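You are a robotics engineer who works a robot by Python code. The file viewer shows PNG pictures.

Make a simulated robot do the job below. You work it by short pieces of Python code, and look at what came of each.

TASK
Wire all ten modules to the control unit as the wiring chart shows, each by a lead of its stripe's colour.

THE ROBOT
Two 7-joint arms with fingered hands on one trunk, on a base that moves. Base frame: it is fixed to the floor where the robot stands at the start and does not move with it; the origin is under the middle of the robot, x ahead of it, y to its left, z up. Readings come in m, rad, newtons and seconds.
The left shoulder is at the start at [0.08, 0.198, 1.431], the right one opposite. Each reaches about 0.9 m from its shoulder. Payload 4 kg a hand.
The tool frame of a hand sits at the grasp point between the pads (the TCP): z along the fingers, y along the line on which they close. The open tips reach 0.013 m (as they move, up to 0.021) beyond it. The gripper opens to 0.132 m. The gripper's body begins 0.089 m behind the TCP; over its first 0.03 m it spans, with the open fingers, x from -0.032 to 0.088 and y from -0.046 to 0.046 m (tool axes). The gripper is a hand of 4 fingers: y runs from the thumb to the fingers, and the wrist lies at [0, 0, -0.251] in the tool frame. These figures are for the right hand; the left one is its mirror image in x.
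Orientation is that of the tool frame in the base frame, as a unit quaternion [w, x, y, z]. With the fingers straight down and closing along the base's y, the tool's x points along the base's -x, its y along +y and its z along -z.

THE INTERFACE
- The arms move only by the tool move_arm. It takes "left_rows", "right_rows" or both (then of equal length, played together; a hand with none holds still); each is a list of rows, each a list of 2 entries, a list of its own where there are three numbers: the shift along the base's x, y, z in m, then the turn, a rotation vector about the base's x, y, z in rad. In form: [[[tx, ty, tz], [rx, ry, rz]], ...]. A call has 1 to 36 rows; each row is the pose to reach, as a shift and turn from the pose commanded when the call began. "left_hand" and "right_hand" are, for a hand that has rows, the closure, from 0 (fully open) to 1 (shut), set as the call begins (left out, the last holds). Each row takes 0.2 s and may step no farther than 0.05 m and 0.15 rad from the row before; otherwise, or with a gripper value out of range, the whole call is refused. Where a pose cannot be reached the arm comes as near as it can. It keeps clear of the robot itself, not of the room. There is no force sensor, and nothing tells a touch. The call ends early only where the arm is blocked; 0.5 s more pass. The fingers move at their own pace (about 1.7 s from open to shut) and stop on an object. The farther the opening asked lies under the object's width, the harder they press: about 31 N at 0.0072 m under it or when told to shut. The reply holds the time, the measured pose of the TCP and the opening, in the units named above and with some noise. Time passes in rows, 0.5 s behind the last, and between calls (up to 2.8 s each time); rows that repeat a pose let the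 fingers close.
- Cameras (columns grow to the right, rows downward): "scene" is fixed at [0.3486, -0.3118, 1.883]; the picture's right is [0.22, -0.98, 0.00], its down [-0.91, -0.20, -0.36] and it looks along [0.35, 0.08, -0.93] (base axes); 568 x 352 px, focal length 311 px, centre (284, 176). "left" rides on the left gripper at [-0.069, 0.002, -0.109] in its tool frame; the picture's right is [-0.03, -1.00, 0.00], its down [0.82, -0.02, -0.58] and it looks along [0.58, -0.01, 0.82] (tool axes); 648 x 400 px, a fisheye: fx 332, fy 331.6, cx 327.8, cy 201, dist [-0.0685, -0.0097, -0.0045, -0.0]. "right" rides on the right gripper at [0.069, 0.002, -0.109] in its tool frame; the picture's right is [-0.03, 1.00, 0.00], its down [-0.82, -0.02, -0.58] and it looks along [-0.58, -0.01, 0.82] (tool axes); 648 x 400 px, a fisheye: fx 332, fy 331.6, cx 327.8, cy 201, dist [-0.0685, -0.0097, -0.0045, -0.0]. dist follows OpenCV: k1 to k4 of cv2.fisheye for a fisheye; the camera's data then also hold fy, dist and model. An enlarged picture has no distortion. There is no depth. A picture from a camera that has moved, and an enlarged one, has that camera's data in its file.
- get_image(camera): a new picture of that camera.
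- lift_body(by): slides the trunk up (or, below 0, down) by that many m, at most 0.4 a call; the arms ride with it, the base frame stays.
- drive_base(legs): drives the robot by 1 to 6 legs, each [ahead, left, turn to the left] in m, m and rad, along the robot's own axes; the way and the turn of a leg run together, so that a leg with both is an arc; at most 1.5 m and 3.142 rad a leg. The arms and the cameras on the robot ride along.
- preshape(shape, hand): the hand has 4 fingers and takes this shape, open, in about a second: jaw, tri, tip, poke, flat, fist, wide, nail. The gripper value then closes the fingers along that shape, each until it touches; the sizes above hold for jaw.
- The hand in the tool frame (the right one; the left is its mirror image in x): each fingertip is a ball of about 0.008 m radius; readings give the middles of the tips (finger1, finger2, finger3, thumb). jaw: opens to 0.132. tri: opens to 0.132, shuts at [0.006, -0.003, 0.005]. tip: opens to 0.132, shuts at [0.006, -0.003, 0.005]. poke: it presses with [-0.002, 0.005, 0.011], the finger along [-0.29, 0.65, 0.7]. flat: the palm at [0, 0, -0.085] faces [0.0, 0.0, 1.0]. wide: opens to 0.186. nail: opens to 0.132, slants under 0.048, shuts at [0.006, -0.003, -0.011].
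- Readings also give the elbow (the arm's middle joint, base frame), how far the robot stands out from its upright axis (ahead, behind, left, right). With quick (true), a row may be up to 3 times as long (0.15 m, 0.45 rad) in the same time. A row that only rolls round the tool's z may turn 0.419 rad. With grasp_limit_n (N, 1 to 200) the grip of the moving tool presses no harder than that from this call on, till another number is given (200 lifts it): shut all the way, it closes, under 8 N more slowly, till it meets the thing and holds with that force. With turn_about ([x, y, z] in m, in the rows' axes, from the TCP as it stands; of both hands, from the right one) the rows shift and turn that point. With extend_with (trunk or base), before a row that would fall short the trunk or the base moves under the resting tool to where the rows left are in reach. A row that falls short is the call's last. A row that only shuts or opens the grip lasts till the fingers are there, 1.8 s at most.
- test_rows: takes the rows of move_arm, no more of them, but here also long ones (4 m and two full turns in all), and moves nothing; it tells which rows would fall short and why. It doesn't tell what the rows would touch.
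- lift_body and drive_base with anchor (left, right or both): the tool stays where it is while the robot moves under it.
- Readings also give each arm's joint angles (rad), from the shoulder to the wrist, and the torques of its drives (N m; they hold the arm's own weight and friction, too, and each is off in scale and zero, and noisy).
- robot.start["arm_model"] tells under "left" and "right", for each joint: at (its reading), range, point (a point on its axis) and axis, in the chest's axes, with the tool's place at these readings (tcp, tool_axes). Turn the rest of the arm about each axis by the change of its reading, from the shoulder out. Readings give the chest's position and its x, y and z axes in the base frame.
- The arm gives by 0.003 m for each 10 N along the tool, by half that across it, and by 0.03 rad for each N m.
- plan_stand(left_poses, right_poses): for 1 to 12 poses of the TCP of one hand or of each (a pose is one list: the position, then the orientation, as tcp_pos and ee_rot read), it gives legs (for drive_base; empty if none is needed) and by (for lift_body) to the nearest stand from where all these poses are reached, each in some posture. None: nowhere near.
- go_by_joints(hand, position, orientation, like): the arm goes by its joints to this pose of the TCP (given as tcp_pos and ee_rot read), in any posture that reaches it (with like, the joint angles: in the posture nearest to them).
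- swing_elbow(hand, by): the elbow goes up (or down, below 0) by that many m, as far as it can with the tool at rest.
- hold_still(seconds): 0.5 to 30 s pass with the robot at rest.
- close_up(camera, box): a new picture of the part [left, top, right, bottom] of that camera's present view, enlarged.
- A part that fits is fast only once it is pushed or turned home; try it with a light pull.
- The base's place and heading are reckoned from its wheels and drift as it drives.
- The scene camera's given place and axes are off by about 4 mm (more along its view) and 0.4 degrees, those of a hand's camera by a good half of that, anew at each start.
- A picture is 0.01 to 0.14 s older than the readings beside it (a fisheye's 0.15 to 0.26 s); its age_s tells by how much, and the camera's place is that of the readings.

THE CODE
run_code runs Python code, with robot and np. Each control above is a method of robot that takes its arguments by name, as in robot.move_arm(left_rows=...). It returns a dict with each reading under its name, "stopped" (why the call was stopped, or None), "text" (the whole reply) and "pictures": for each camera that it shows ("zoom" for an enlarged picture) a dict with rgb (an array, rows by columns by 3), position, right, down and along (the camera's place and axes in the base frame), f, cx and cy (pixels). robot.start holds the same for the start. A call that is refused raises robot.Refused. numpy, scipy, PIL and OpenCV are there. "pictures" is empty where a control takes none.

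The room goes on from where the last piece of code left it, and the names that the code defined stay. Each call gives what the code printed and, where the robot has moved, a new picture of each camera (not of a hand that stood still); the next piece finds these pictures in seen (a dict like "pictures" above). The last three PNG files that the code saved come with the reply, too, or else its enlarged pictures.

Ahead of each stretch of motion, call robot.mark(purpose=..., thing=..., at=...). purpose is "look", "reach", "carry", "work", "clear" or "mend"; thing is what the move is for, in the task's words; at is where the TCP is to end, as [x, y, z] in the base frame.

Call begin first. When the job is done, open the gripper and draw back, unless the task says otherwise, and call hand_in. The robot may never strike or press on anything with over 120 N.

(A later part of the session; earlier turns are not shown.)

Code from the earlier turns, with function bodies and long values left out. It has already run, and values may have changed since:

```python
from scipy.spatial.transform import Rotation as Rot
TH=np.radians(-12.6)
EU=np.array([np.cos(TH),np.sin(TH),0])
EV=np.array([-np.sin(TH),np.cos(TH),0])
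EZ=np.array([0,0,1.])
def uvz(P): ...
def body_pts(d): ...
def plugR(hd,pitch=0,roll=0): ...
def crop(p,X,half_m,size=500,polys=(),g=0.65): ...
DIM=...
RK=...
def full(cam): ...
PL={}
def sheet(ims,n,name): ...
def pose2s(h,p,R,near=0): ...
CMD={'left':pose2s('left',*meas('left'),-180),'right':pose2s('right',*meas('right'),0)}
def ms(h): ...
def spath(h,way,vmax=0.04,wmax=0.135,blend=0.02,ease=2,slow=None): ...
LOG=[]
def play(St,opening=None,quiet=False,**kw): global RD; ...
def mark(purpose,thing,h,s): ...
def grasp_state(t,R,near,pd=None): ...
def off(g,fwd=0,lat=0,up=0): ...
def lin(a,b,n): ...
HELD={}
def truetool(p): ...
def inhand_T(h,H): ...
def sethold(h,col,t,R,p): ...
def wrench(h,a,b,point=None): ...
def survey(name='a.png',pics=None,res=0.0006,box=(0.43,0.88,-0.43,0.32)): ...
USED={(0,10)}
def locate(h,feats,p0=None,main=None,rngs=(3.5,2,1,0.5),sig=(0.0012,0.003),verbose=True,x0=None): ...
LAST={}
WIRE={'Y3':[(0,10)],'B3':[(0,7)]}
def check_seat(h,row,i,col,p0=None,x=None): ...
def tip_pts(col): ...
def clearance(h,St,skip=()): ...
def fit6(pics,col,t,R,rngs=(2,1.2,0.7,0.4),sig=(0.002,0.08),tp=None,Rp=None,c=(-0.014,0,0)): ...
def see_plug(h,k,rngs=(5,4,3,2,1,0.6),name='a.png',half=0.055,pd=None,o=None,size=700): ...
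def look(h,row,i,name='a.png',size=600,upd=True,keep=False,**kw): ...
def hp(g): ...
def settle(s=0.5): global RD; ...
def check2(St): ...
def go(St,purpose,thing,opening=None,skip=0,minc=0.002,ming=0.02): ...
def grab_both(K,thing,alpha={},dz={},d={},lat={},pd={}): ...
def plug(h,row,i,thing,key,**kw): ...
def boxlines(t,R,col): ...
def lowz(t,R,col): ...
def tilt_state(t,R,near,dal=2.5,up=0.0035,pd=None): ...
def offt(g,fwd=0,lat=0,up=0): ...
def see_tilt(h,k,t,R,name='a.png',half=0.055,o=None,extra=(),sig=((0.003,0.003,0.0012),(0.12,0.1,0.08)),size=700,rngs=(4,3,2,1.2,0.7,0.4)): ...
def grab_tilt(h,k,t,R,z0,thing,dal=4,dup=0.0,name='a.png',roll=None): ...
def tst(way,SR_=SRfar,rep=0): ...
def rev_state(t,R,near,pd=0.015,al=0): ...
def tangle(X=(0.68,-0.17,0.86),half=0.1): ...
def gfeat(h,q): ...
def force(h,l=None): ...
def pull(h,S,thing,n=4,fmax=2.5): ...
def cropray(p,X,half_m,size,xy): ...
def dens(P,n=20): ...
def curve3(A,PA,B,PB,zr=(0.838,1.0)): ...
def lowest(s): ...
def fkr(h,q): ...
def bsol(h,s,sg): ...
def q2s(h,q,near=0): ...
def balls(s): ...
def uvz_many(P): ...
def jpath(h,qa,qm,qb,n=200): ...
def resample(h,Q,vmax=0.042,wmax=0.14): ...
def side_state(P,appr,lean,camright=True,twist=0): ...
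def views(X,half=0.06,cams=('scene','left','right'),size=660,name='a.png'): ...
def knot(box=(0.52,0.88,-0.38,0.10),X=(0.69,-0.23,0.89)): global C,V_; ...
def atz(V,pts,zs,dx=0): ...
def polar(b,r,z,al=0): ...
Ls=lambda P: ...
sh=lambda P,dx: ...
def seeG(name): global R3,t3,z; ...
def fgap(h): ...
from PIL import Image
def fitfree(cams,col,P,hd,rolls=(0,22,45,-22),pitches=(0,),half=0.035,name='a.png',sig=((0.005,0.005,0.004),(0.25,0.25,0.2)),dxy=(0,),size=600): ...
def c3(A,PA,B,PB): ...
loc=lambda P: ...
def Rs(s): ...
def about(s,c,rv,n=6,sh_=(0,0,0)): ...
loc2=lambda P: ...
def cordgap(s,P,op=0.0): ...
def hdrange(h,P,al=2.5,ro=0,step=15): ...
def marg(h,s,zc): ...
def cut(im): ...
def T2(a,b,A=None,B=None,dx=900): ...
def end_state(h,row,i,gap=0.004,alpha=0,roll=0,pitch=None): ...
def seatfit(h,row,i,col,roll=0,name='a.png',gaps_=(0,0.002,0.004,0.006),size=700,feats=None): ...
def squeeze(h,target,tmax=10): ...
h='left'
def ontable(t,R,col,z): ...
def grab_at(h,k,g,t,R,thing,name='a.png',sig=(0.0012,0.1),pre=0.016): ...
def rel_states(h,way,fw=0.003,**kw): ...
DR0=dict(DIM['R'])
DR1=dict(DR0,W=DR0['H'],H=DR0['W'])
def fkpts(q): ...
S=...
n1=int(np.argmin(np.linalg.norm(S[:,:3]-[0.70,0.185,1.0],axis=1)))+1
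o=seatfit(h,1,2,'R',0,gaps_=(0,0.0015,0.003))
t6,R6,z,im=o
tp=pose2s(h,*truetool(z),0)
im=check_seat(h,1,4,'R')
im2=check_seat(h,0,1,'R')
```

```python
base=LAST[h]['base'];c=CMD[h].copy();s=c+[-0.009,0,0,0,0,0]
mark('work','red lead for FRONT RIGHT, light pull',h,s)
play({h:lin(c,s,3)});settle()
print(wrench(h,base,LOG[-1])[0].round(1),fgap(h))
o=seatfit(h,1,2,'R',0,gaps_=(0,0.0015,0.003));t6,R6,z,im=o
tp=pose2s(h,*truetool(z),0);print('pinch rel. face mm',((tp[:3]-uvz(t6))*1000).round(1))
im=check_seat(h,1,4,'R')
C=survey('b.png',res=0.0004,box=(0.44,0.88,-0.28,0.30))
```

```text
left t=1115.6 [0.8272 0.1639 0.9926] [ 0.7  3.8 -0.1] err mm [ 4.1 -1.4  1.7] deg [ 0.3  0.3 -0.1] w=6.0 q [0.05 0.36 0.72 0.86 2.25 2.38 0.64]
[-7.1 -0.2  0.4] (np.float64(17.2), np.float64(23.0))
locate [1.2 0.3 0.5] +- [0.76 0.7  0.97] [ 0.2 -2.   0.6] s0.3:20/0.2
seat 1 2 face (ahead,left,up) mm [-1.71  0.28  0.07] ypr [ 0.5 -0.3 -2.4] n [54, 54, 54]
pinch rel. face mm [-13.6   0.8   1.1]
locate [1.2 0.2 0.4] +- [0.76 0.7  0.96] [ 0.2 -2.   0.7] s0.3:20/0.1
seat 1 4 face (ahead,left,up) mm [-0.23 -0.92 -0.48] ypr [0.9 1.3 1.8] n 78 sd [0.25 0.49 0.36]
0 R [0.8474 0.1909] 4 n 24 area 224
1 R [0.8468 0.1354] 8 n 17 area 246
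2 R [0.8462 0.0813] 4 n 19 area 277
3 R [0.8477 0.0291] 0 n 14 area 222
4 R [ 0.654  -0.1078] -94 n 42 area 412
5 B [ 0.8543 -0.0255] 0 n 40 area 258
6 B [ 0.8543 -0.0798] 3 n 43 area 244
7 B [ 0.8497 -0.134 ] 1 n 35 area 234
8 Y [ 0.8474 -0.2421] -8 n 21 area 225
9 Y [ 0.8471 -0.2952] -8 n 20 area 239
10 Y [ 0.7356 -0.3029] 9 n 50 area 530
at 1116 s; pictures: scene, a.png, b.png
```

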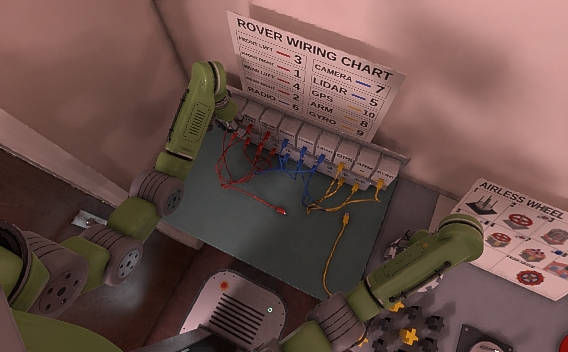

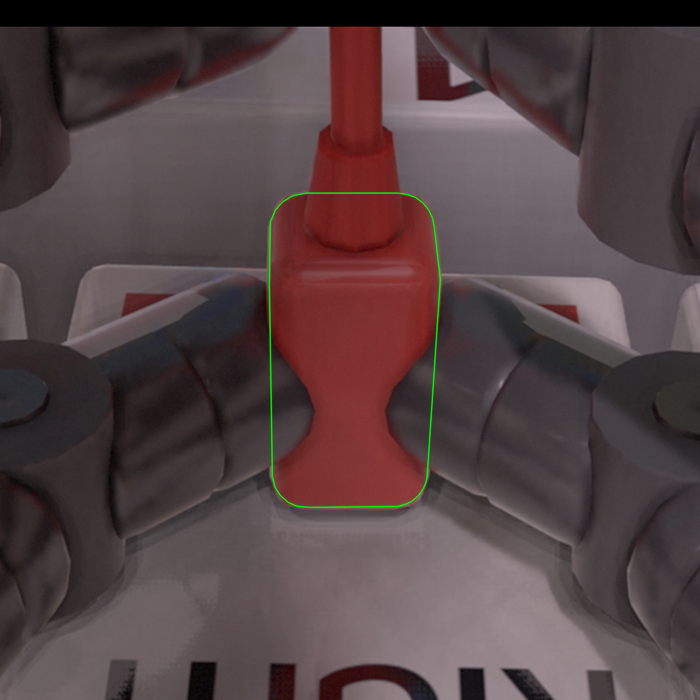

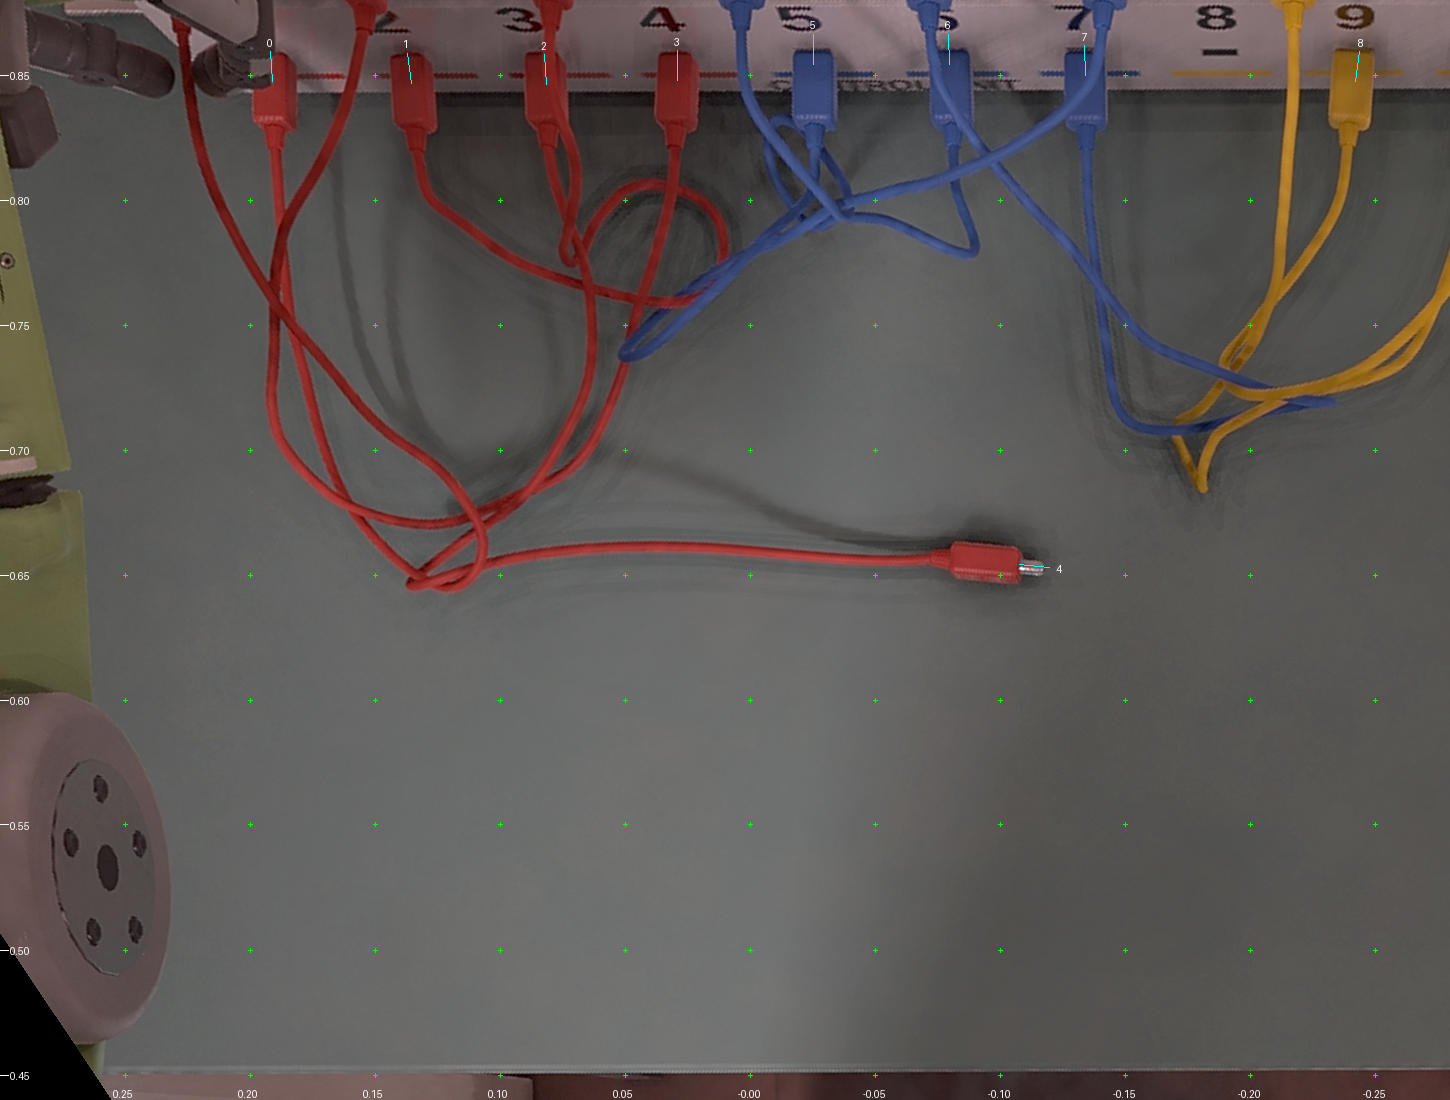

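```python
USED.add((1,2));WIRE['R2'].append((1,2))
PL['R3b']=(C[4]['t'],C[4]['R']);g=grasp_state(*PL['R3b'],-94);g[4]=-1;pre=off(g,0,0,0.04)
S=rel_states(h,[(0.745,0.11,1.045,-25,2,0),(0.675,0.0,1.01,-70,0,0),pre+[0,0.01,0.035,3,0,0],pre],fw=0.003)
S=np.r_[S[:1],S]
print(len(S),clearance(h,S[5:]))
ok=go({h:S},'reach','red lead for FRONT LEFT, second plug',{h:0.0215},skip=5);settle()
for D_ in(DR1,DR0):
    DIM['R']=D_;o=see_plug(h,'R3b',name='a.png' if D_ is DR0 else 'b.png')
```

```text
19 (0.0344, (1, 2), 0, 0)
left t=1120.5 [ 0.6565 -0.0901  0.8898] [-94.   -1.   -0.4] err mm [ 1.1 -2.3 -0.3] deg [ 0.1 -0.  -0.4] w=21.7 q [-0.5  -0.09  1.01  0.79  2.39  2.14 -0.3 ]
R3b left [ 0.6507 -0.1076] hd -95.6 moved [-3.3  0.2] n 83 res 0.03 | free dz 0.6 ypr [ 0.  -4.1  0.5] 89
R3b left [ 0.6503 -0.1078] hd -96.7 moved [-0.5 -0.1] n 44 res 0.26 | free dz -5.1 ypr [ 1.2 -2.7 -0.1] 82
at 1121 s; pictures: scene, left, b.png, a.png
```

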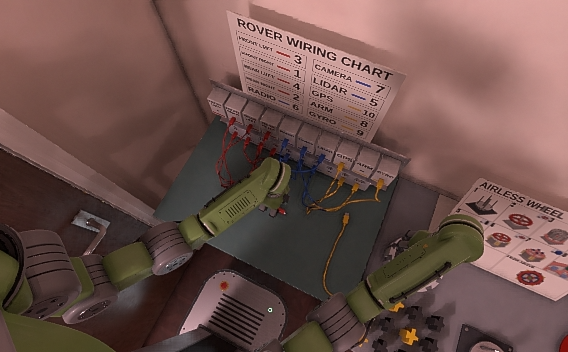

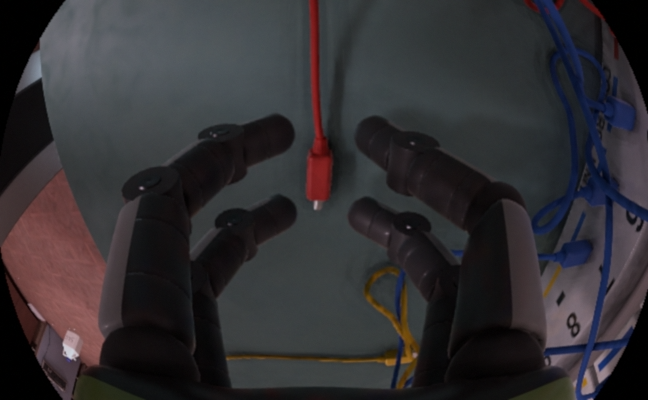

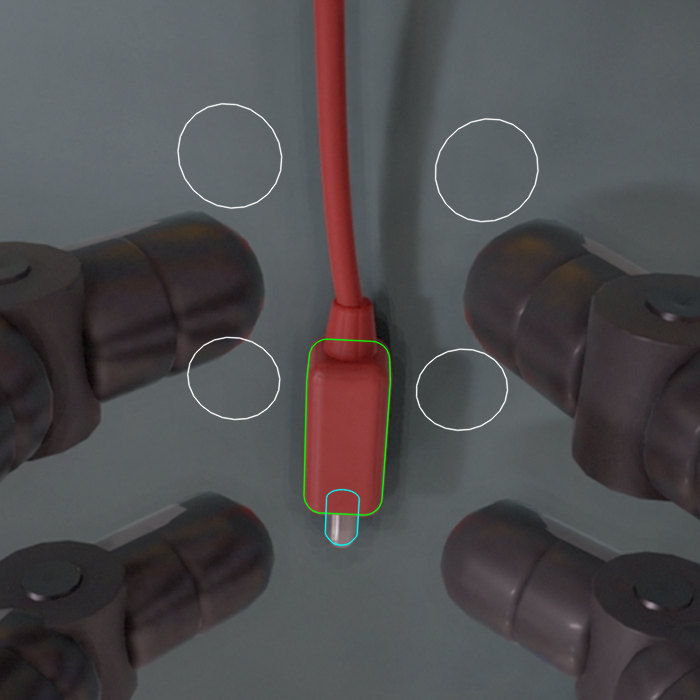

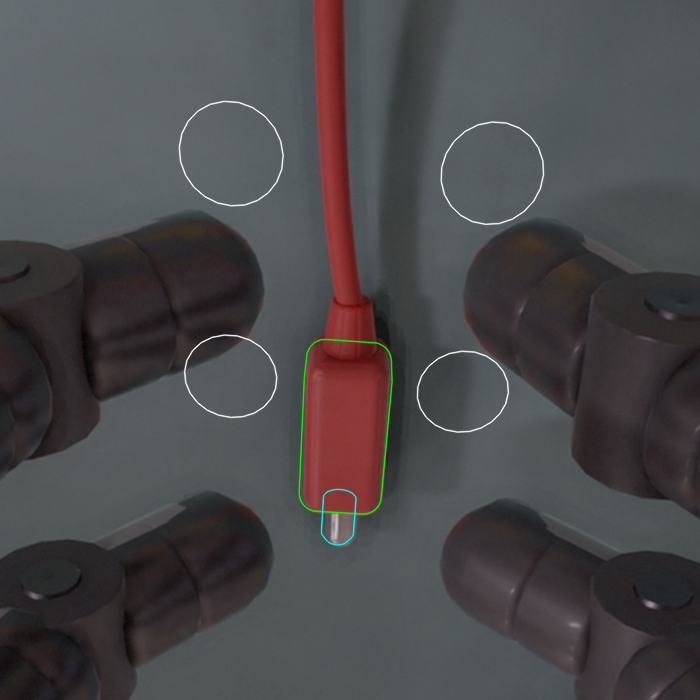

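```python
DIM['R']=DR1;o=see_plug(h,'R3b',name=None)
ok=grab_both({h:'R3b'},'red lead for FRONT LEFT, second plug',alpha={h:0},dz={h:-0.0017})
print(fgap(h),inhand_T(h,HELD[h]))
```

```text
R3b left [ 0.6507 -0.1076] hd -95.6 moved [0.5 0.2] n 83 res 0.04 | free dz 0.6 ypr [ 0.  -3.7  0.4] 89
landing force {'left': array([ 1.3, -1.5, -4.1])}
left [  7.7   9.5 -13.2  -7.9] [ 0.3 -0.1 -0.2]
first [19.92  0.16 -2.3  -1.19 -0.25  0.16] 64
held [19.69  0.14 -1.86 -1.14  0.85 -0.34] n 62 res 0.75
(np.float64(22.7), np.float64(15.6)) [19.69  0.14 -1.86 -1.14  0.85 -0.34]
at 1124 s; pictures: scene, left, a.png
```

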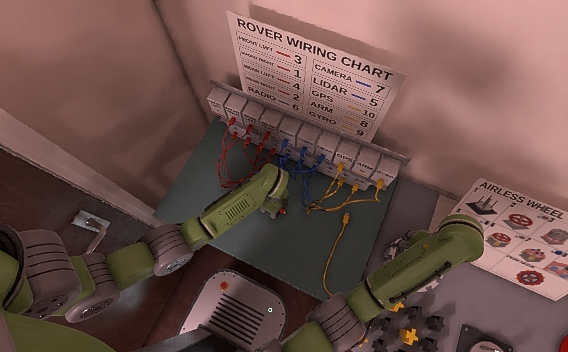

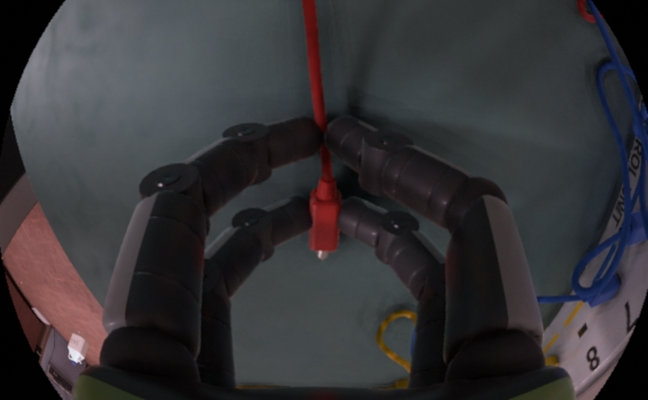

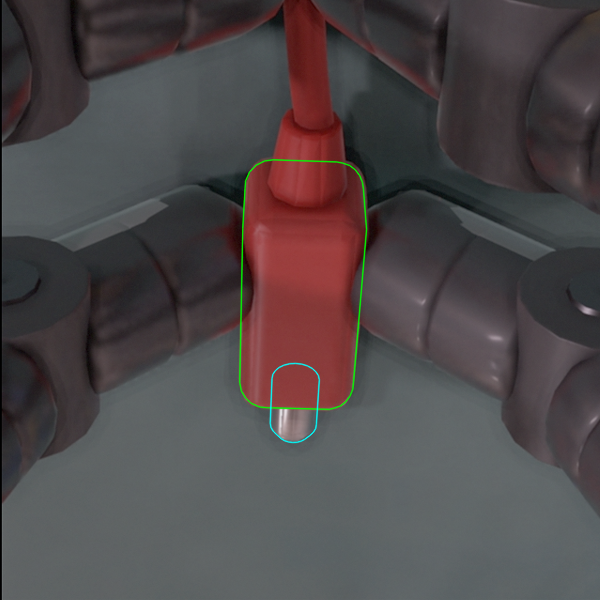

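```python
c=CMD[h].copy();s=end_state(h,1,1,gap=0.004,alpha=1.0);print(s.round(4))
S=spath(h,[c+[-0.004,0.003,0.03,0,0,0],(0.595,-0.05,0.915,-92,0,0),(0.535,0.045,0.955,-72,0,0),(0.545,0.16,0.98,-42,0,0),(0.63,0.235,0.998,-12,1,0),(0.735,0.24,1.0,0,1,0),s+[-0.02,0.002,0.003,0,0,0],s],vmax=0.03,blend=0.02,slow=(0.008,0.004))
print(len(S),clearance(h,S))
n1=int(np.argmin(np.linalg.norm(S[:,:3]-[0.72,0.24,1.0],axis=1)))+1
ok=go({h:S[:n1]},'carry','red lead for FRONT LEFT, to its module');print(force(h),fgap(h))
C=survey('a.png',res=0.0004,box=(0.44,0.88,-0.28,0.33))
```

```text
[ 0.8091  0.2279  0.9921  1.3483  0.9955 -0.0227]
24 (0.0144, (1, 2), 23, 10)
NOT RUN left hand would fall short: row 13, 14, 15, 16, 17, 18, 19 (row 13: the arm would meet the robot's body; short by 0.025 m and 0.122 rad; another posture of the arm reaches the last pose; with extend_with the robot looks for a place from which the rows are in reach)
left fingertips at the last pose, as now bent (base frame): [[0.718, 0.077, 1.001], [0.753, 0.066, 1.0], [0.759, 0.088, 1.0], [0.722, 0.092, 1.0]]
[ 0.6 -0.3  1. ] (np.float64(22.7), np.float64(15.6))
0 R [0.8561 0.1903] 0 n 39 area 226
1 R [0.8553 0.1359] 3 n 40 area 234
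2 R [0.8434 0.0833] 17 n 31 area 255
3 R [0.8477 0.0292] 0 n 14 area 214
4 R [ 0.6613 -0.081 ] 74 n 32 area 268
5 B [ 0.8578 -0.0258] 0 n 50 area 244
6 B [ 0.8435 -0.0724] 40 n 26 area 233
7 B [ 0.8389 -0.1469] -68 n 16 area 217
8 Y [ 0.8475 -0.2421] -8 n 26 area 224
9 Y [ 0.8472 -0.2952] -8 n 27 area 231
10 Y [ 0.7356 -0.3031] 9 n 54 area 528
at 1124 s; pictures: scene, a.png
```

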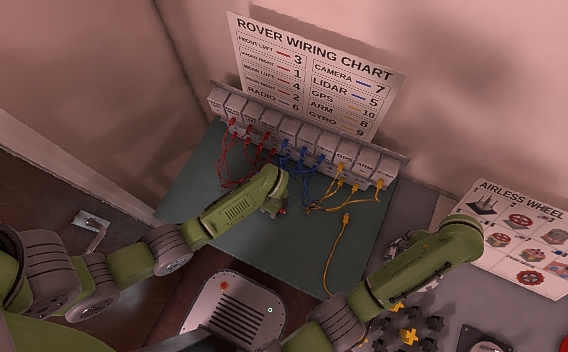

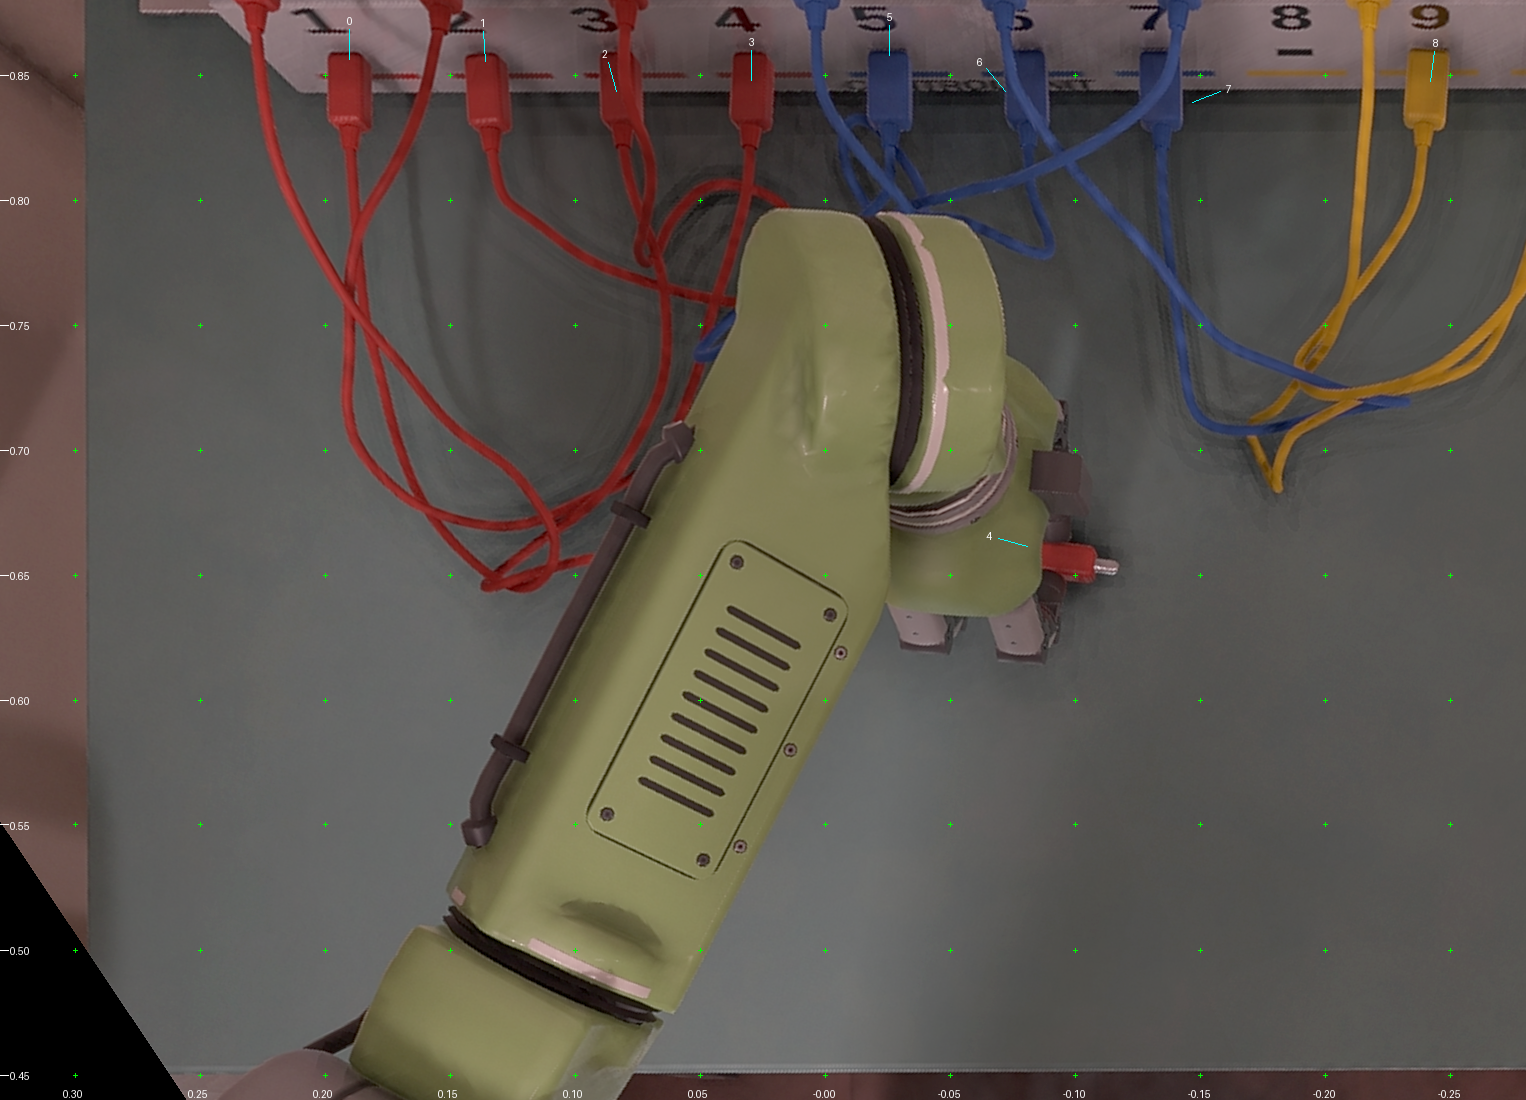

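```python
def mk(du): return spath(h,[c+[-0.004,0.003,0.03,0,0,0],(0.605+du,-0.045,0.925,-88,0,0),(0.58+du,0.04,0.975,-65,0,0),(0.612+du,0.13,1.01,-35,0,0),(0.695+du,0.212,1.015,-10,1,0),s+[-0.04,0.004,0.006,0,0,0],s],vmax=0.03,blend=0.02,slow=(0.008,0.004))
print(check2({h:mk(-0.03)}).split('\n')[0][:150])
S=mk(0);print(len(S),clearance(h,S))
n1=int(np.argmin(np.linalg.norm(S[:,:3]-[0.72,0.22,1.01],axis=1)))+1
ok=go({h:S[:n1]},'carry','red lead for FRONT LEFT, to its module');print(force(h),fgap(h))
C=survey('a.png',res=0.0004,box=(0.44,0.88,-0.28,0.33))
```

```text
every row is in reach
22 (0.0144, (1, 2), 21, 10)
left t=1128.9 [0.7265 0.2206 1.0089] [-5.  1.  0.] err mm [0.2 0.2 1.1] deg [0.2 0.  0.1] w=3.9 q [ 0.19 -0.07  1.16  0.92  2.04  2.65  0.2 ]
[ 2.3  0.1 -0.9] (np.float64(24.7), np.float64(17.9))
0 R [0.8564 0.1904] 0 n 40 area 219
1 R [0.8467 0.1356] 8 n 18 area 265
2 R [0.8448 0.0832] 16 n 33 area 272
3 R [0.8477 0.0291] 0 n 24 area 222
4 R [0.8038 0.3039] 0 n 21 area 263
5 B [ 0.858  -0.0257] -1 n 50 area 262
6 B [ 0.8566 -0.0798] 2 n 51 area 243
7 B [ 0.8497 -0.134 ] 0 n 36 area 231
8 Y [ 0.8476 -0.2412] -4 n 20 area 223
9 Y [ 0.8472 -0.2951] -8 n 26 area 233
10 Y [ 0.7356 -0.3028] 9 n 48 area 533
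at 1131 s; pictures: scene, left, a.png
```

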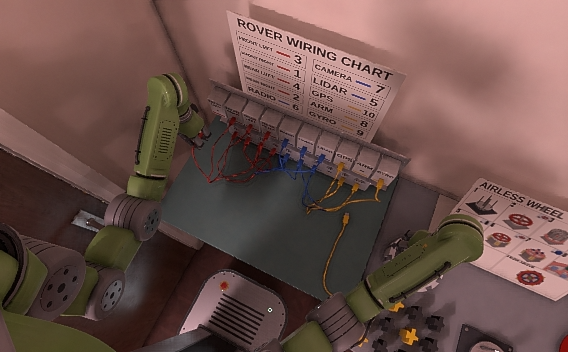

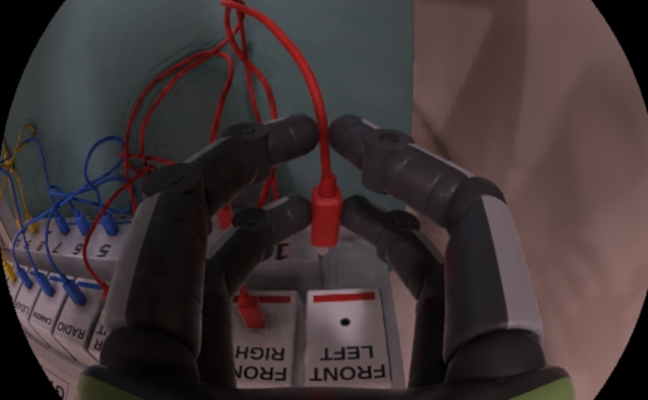

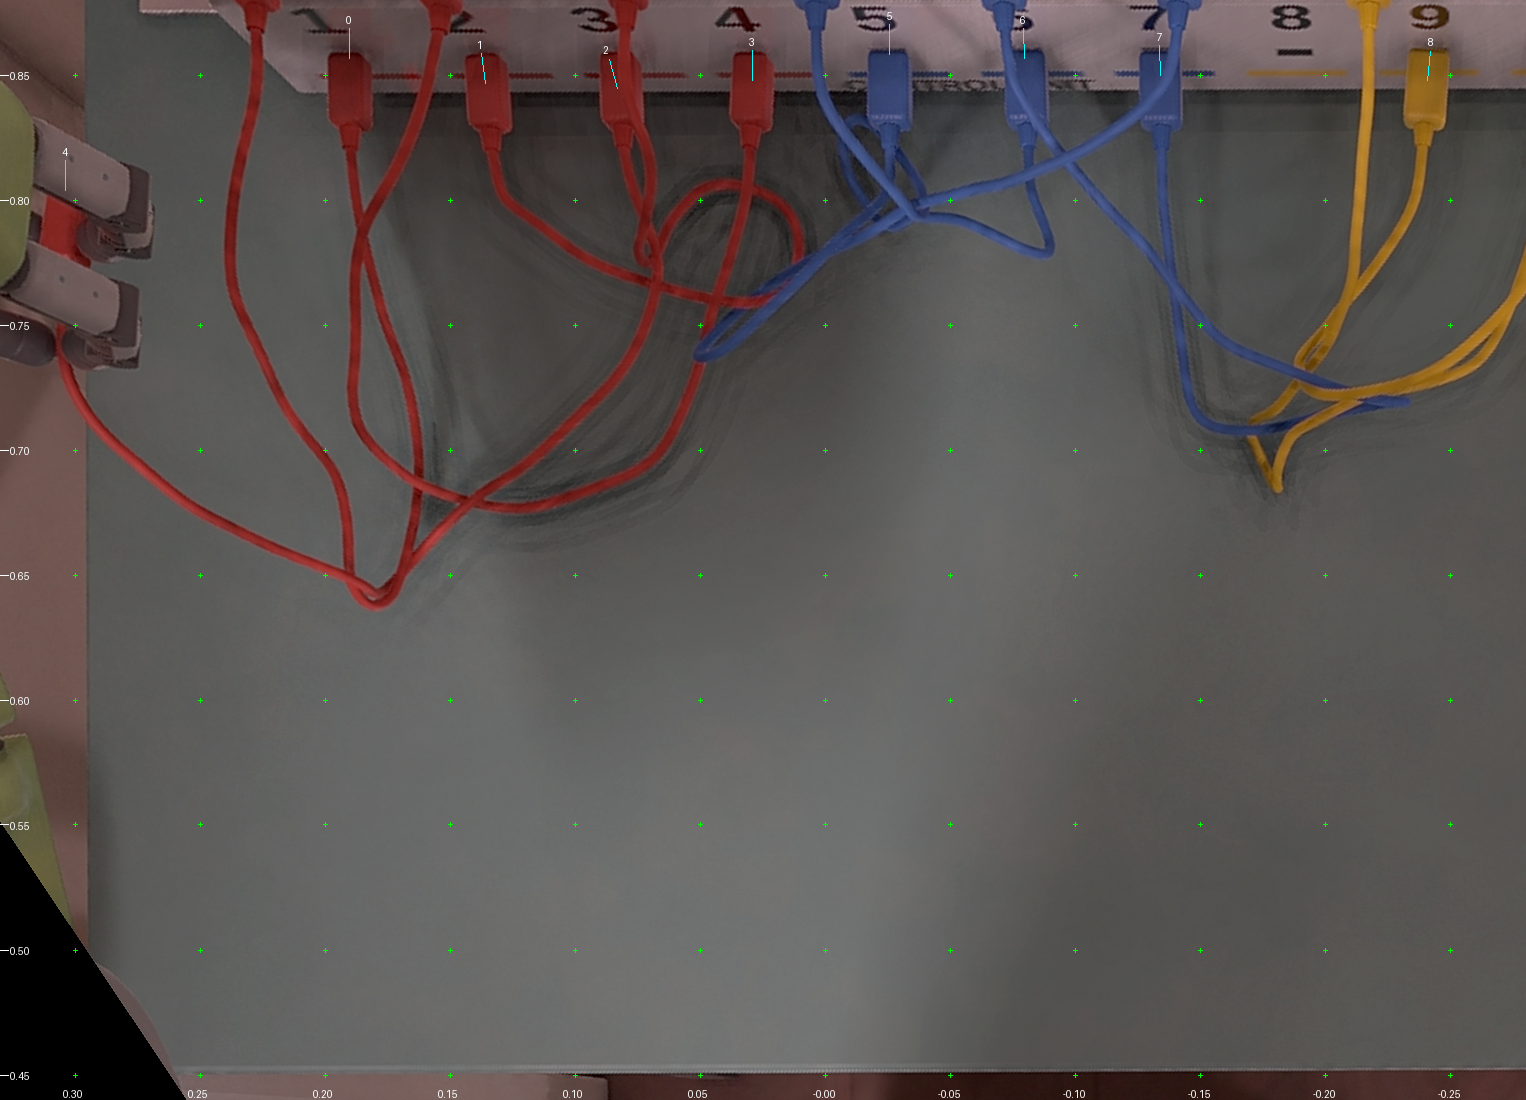

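```python
DIM['R']=DR0;im=[check_seat(h,1,2,'R')];DIM['R']=DR1
ok=go({h:S[n1:]},'carry','red lead for FRONT LEFT, to its module');settle();print(force(h),fgap(h))
a,f,e=look(h,1,1)
DIM['R']=DR0;im+=[check_seat(h,1,2,'R'),check_seat(h,1,4,'R')];DIM['R']=DR1;im+=[check_seat(h,1,3,'R')];sheet([x for x in im if x is not None],4,'b.png')
```

```text
locate [ 0.9 -0.1  0.9] +- [0.49 0.36 0.5 ] [-1.  -0.6 -0.9] s1.1:28/0.1 h1.1:24/0.4 s1.5:21/0.3 s1.6:18/0.3 s1.7:19/0.5 h0.8:18/0.3
seat 1 2 face (ahead,left,up) mm [-0.46 -0.27 -0.43] ypr [ 0.6  1.3 -0.8] n 82 sd [0.51 0.32 0.38]
left t=1137.7 [0.8095 0.2274 0.9926] [ 1.5  1.1 -0.2] err mm [ 0.5 -0.5  0.6] deg [ 0.1  0.1 -0.2] w=3.9 q [0.17 0.37 0.73 0.82 2.21 2.44 0.5 ]
[0.1 0.1 0.2] (np.float64(24.7), np.float64(17.9))
no marks
held [18.43  0.   -4.15 -2.47 -3.37 -0.39] n 44 res 1.73
tip: ahead -6.54 left -1.85 up -4.31 | front face: ahead -16.03 left -1.62 up -3.91 | yaw -1.4 pitch -2.4 roll -0.6
hand-CMD [-2.1 -1.4 -2.  -0.  -0.  -0.2]
no marks
seat 1 2 face (ahead,left,up) mm [0. 0. 0.] ypr [0. 0. 0.] n 0 sd [2.  2.  0.5]
no marks
seat 1 4 face (ahead,left,up) mm [-1.99  0.08 -0.29] ypr [0.2 0.  0.8] n 28 sd [0.77 0.82 0.45]
no marks
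seat 1 3 face (ahead,left,up) mm [-2.15  0.85 -0.22] ypr [0.2 0.1 0. ] n 22 sd [0.61 0.63 0.46]
at 1145 s; pictures: scene, left, a.png, b.png
```

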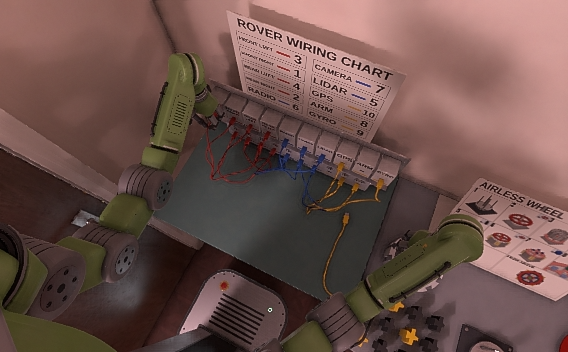

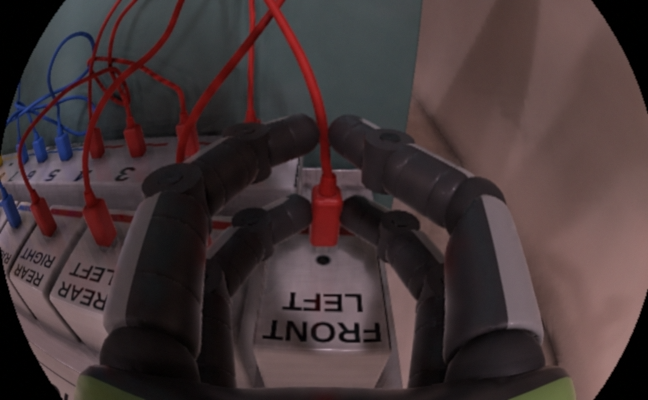

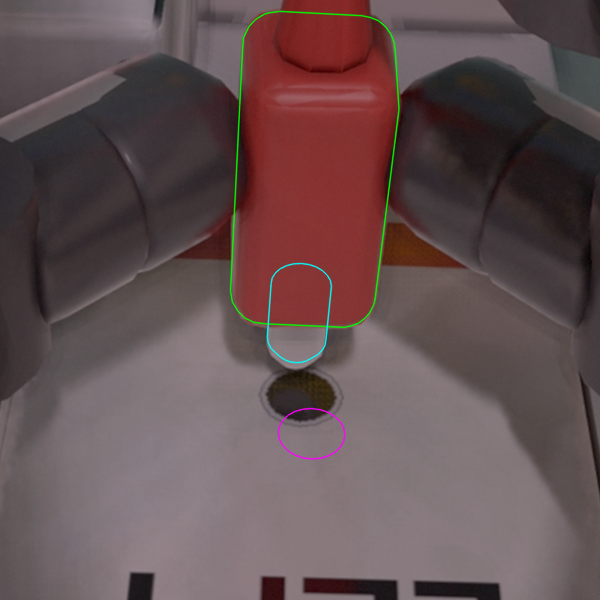

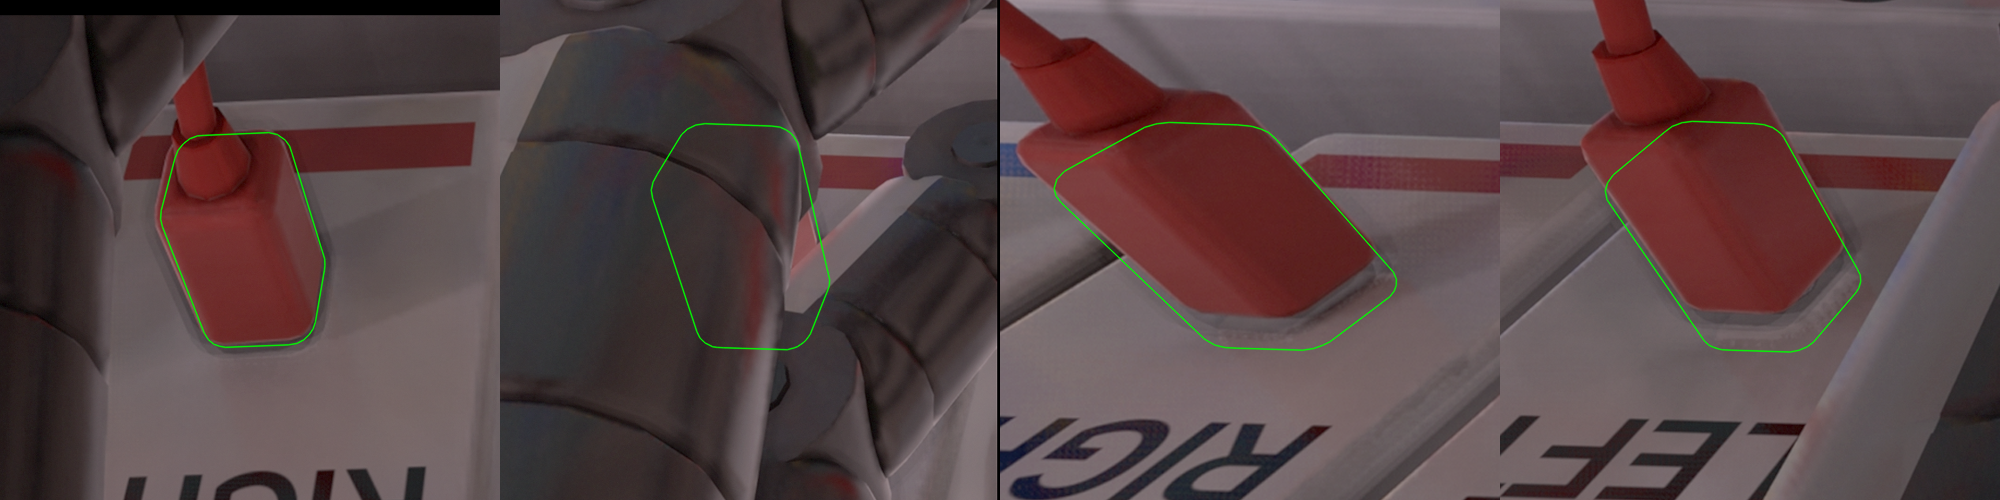

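```python
a,f,e=look(h,1,1)
```

```text
no marks
held [18.4  -0.06 -4.22 -2.63 -2.94 -0.62] n 43 res 1.74
tip: ahead -6.56 left -1.94 up -4.31 | front face: ahead -16.05 left -1.68 up -3.98 | yaw -1.5 pitch -2.0 roll -0.8
hand-CMD [-2.1 -1.4 -2.  -0.  -0.  -0.2]
at 1149 s; pictures: a.png
```

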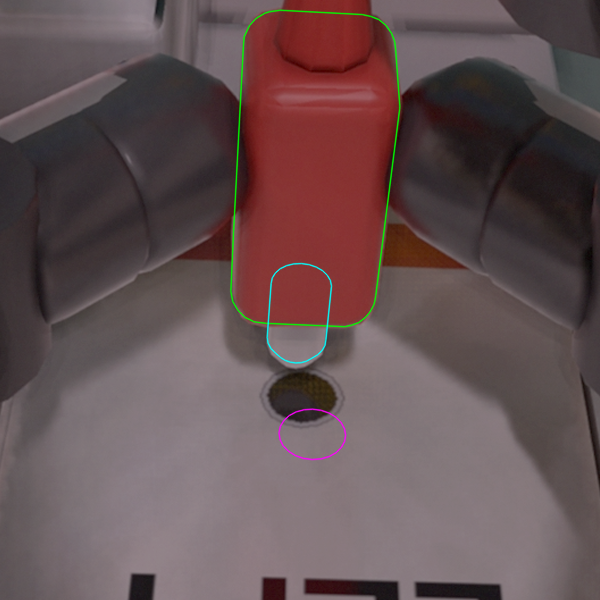

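```python
_locate=locate
def locate(h,feats,p0=None,main=None,**kw):
    p0=p0 or full(h)
    x,V=_locate(h,feats,p0,main,**kw)
    if not np.any(x) and 'x0' not in kw:
        tp=pose2s(h,*truetool(p0),CMD[h][3]) if 'truetool' in globals() else None
        B=np.array([EU,EV,EZ])@p0['R0'];d=ms(h)[:3]+[0.001,0,0]-tp[:3]
        kw=dict(kw,x0=np.r_[B.T@d,0,0,0],sig=(0.0025,0.003));x,V=_locate(h,feats,p0,main,**kw)
    return x,V
a,f,e=look(h,1,1);print(fgap(h))
```

```text
no marks
locate [3.2 1.  1.6] +- [0.53 0.42 0.43] [ 0.6 -0.8  1.3] h1.1:24/0.4 s1.4:20/0.2 s0.4:17/0.2
held [18.45 -0.13 -4.37 -2.77 -2.85 -0.65] n 46 res 1.58
tip: ahead -3.18 left -0.87 up -2.74 | front face: ahead -12.67 left -0.60 up -2.44 | yaw -1.6 pitch -1.8 roll -0.8
hand-CMD [ 1.2 -0.3 -0.3  0.   0.  -0.2]
(np.float64(24.7), np.float64(17.9))
at 1155 s; pictures: a.png
```

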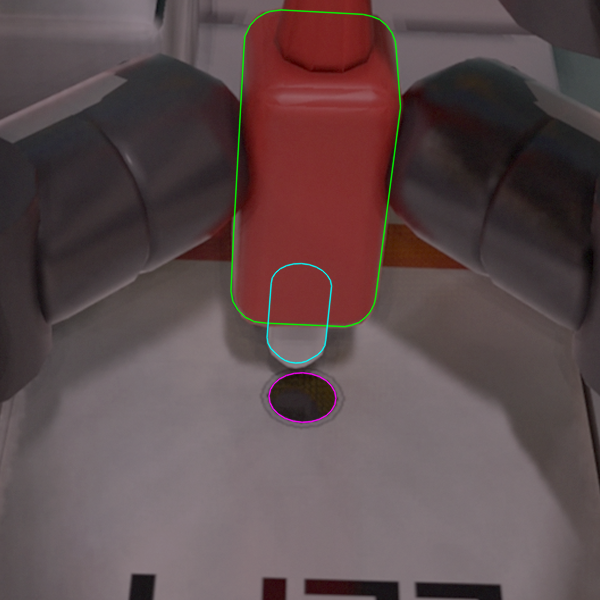

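```python
z=LAST[h]['z'];t,R=LAST[h]['t'],LAST[h]['R']
for D_ in(DR0,DR1):
  DIM['R']=D_
  for dr in(0,-0.002,-0.004):
    d=t-np.array(z['position']);d/=np.linalg.norm(d)
    t6,R6,n,e,sd=fit6([z],'R',t+dr*d,R,(2,1.2,0.7,0.4),(0.003,0.12))
    print(round(D_['W']*1000,2),dr,n,round(e,2),(uvz(t6-t)*1000).round(1),Rot.from_matrix(plugR(TH+RK['yaw']).T@R6).as_euler('ZYX',degrees=True).round(1),(sd[:3]*1000).round(1))
Image.fromarray(crop(z,t-0.012*R[:,0],0.022,900,[(t6+body_pts(DIM['R'])@R6.T,(0,255,0),True),(t6+tip_pts('R')@R6.T,(0,255,255),True)])).save('a.png')
```

```text
13.77 0 32 2.18 [ 0.9 -0.2 -0.4] [-1.5 -0.2 -0.4] [1.  0.2 1.3]
13.77 -0.002 34 1.98 [ 0.1 -0.3  0.3] [-1.5  0.8 -1. ] [1.1 0.2 1.4]
13.77 -0.004 34 2.0 [-1.5 -0.5  1.7] [-1.3  3.4 -1. ] [1.5 0.2 1.9]
13.08 0 50 1.23 [ 2.   0.3 -1.5] [-1.  -3.2 -0.8] [0.5 0.1 0.8]
13.08 -0.002 50 1.37 [ 1.7  0.2 -1.2] [-1.  -2.4 -0.6] [0.8 0.1 1.1]
13.08 -0.004 43 1.83 [ 1.2  0.2 -0.9] [-1.1 -0.9 -0.4] [0.8 0.2 1.2]
at 1155 s; pictures: a.png
```

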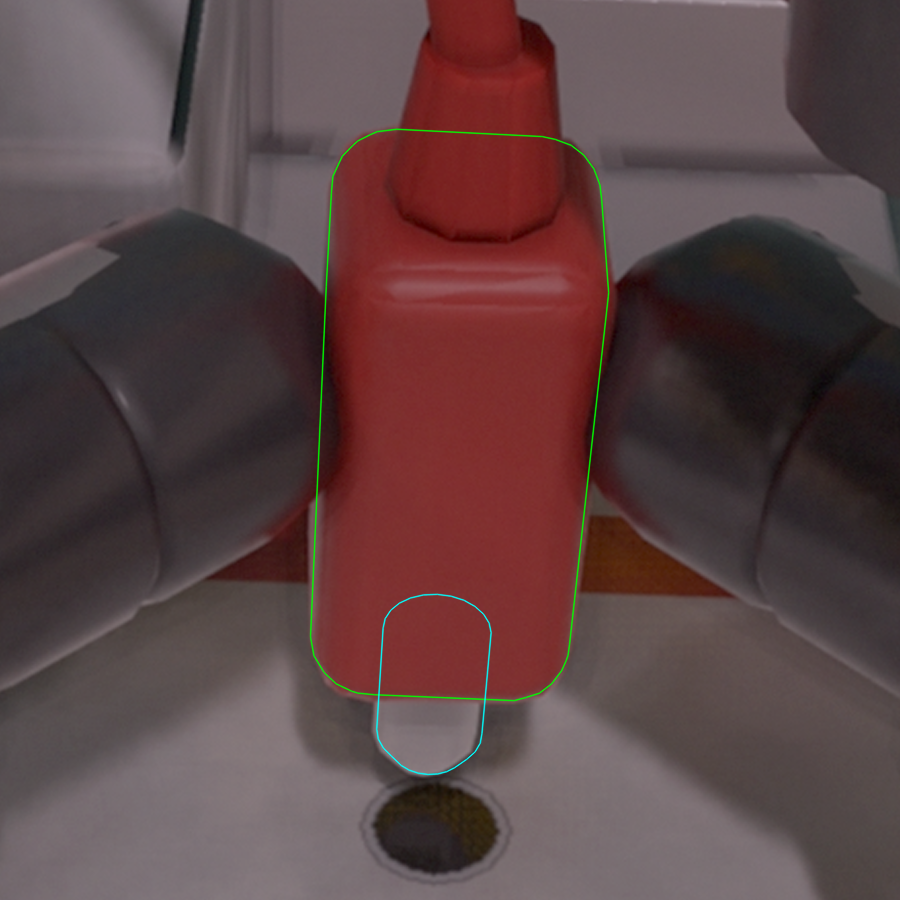

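```python
DIM['R']=dict(DR1,W=DR1['W']-0.0004)
d=t-np.array(z['position']);d/=np.linalg.norm(d)
sethold(h,'R',t-0.0017*d,R,z);a,f,e=look(h,1,1);ih=inhand_T(h,HELD[h]);print('pinch above axis',round(-ih[2]+ih[0]*np.sin(np.radians(ih[4])),2))
```

```text
no marks
locate [3.2 1.  1.6] +- [0.52 0.42 0.43] [ 0.6 -0.8  1.2] h1.1:24/0.5 s1.4:20/0.2 s0.4:17/0.2
held [17.54  0.06 -3.58 -2.18 -3.95 -0.87] n 54 res 1.28
tip: ahead -4.11 left -0.57 up -2.13 | front face: ahead -13.60 left -0.41 up -1.65 | yaw -1.0 pitch -2.9 roll -1.0
hand-CMD [ 1.2 -0.3 -0.3  0.   0.  -0.2]
pinch above axis 2.37
at 1160 s; pictures: a.png
```

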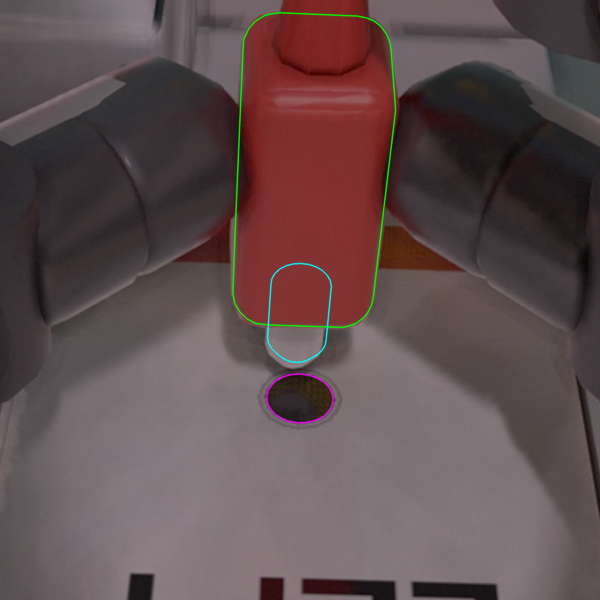

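```python
ok=plug(h,1,1,'red lead for FRONT LEFT, plug into its module','R3',pressd=0.0085);print(fgap(h))
```

```text
mouth force [1.9 0.  0.5]
locate [-0.3  1.2 -0.6] +- [0.45 0.38 0.4 ] [1.3 1.5 0.6] h1.1:12/0.3 s1.4:19/0.1 s0.4:17/0.2
held [16.22  0.25 -4.56 -2.78 -4.56 -0.26] n 40 res 2.06
tip: ahead 1.82 left 0.40 up -1.25 | front face: ahead -7.66 left 0.65 up -0.66 | yaw -1.5 pitch -3.6 roll -0.3
hand-CMD [ 1.1  0.  -0.2  0.1 -0.  -0.1]
lowered 1.5
push force [ 4.  -1.  -0.7]
locate [0.8 0.1 0.1] +- [0.48 0.36 0.41] [0.2 1.6 0.5] h1.1:15/0.4 s1.4:19/0.2 s0.4:18/0.3
held [15.85 -1.5  -4.59 -4.2  -4.19 -1.68] n 0 res 9.00
tip: ahead 17.21 left -2.56 up -2.48 | front face: ahead 7.73 left -2.08 up -2.34 | yaw -2.9 pitch -0.9 roll -1.5
hand-CMD [ 0.7  0.1 -0.5  0.2 -0.2 -0. ]
label shift left 0.0 up 0.0 match 0.99
gap mm -5.51 (raw -5.51)
ODD FIT
{'Y3': [(0, 10), (1, 8)], 'B3': [(0, 7), (1, 6)], 'R1': [(0, 2), (1, 4)], 'Y1': [], 'Y2': [(0, 9), (1, 10)], 'B2': [(0, 5), (1, 7)], 'B1': [(0, 6), (1, 5)], 'R4': [(0, 4), (1, 3)], 'R3': [(0, 3)], 'R2': [(0, 1), (1, 2)]}
(np.float64(25.8), np.float64(22.8))
at 1164 s; pictures: scene, left, a.png
```

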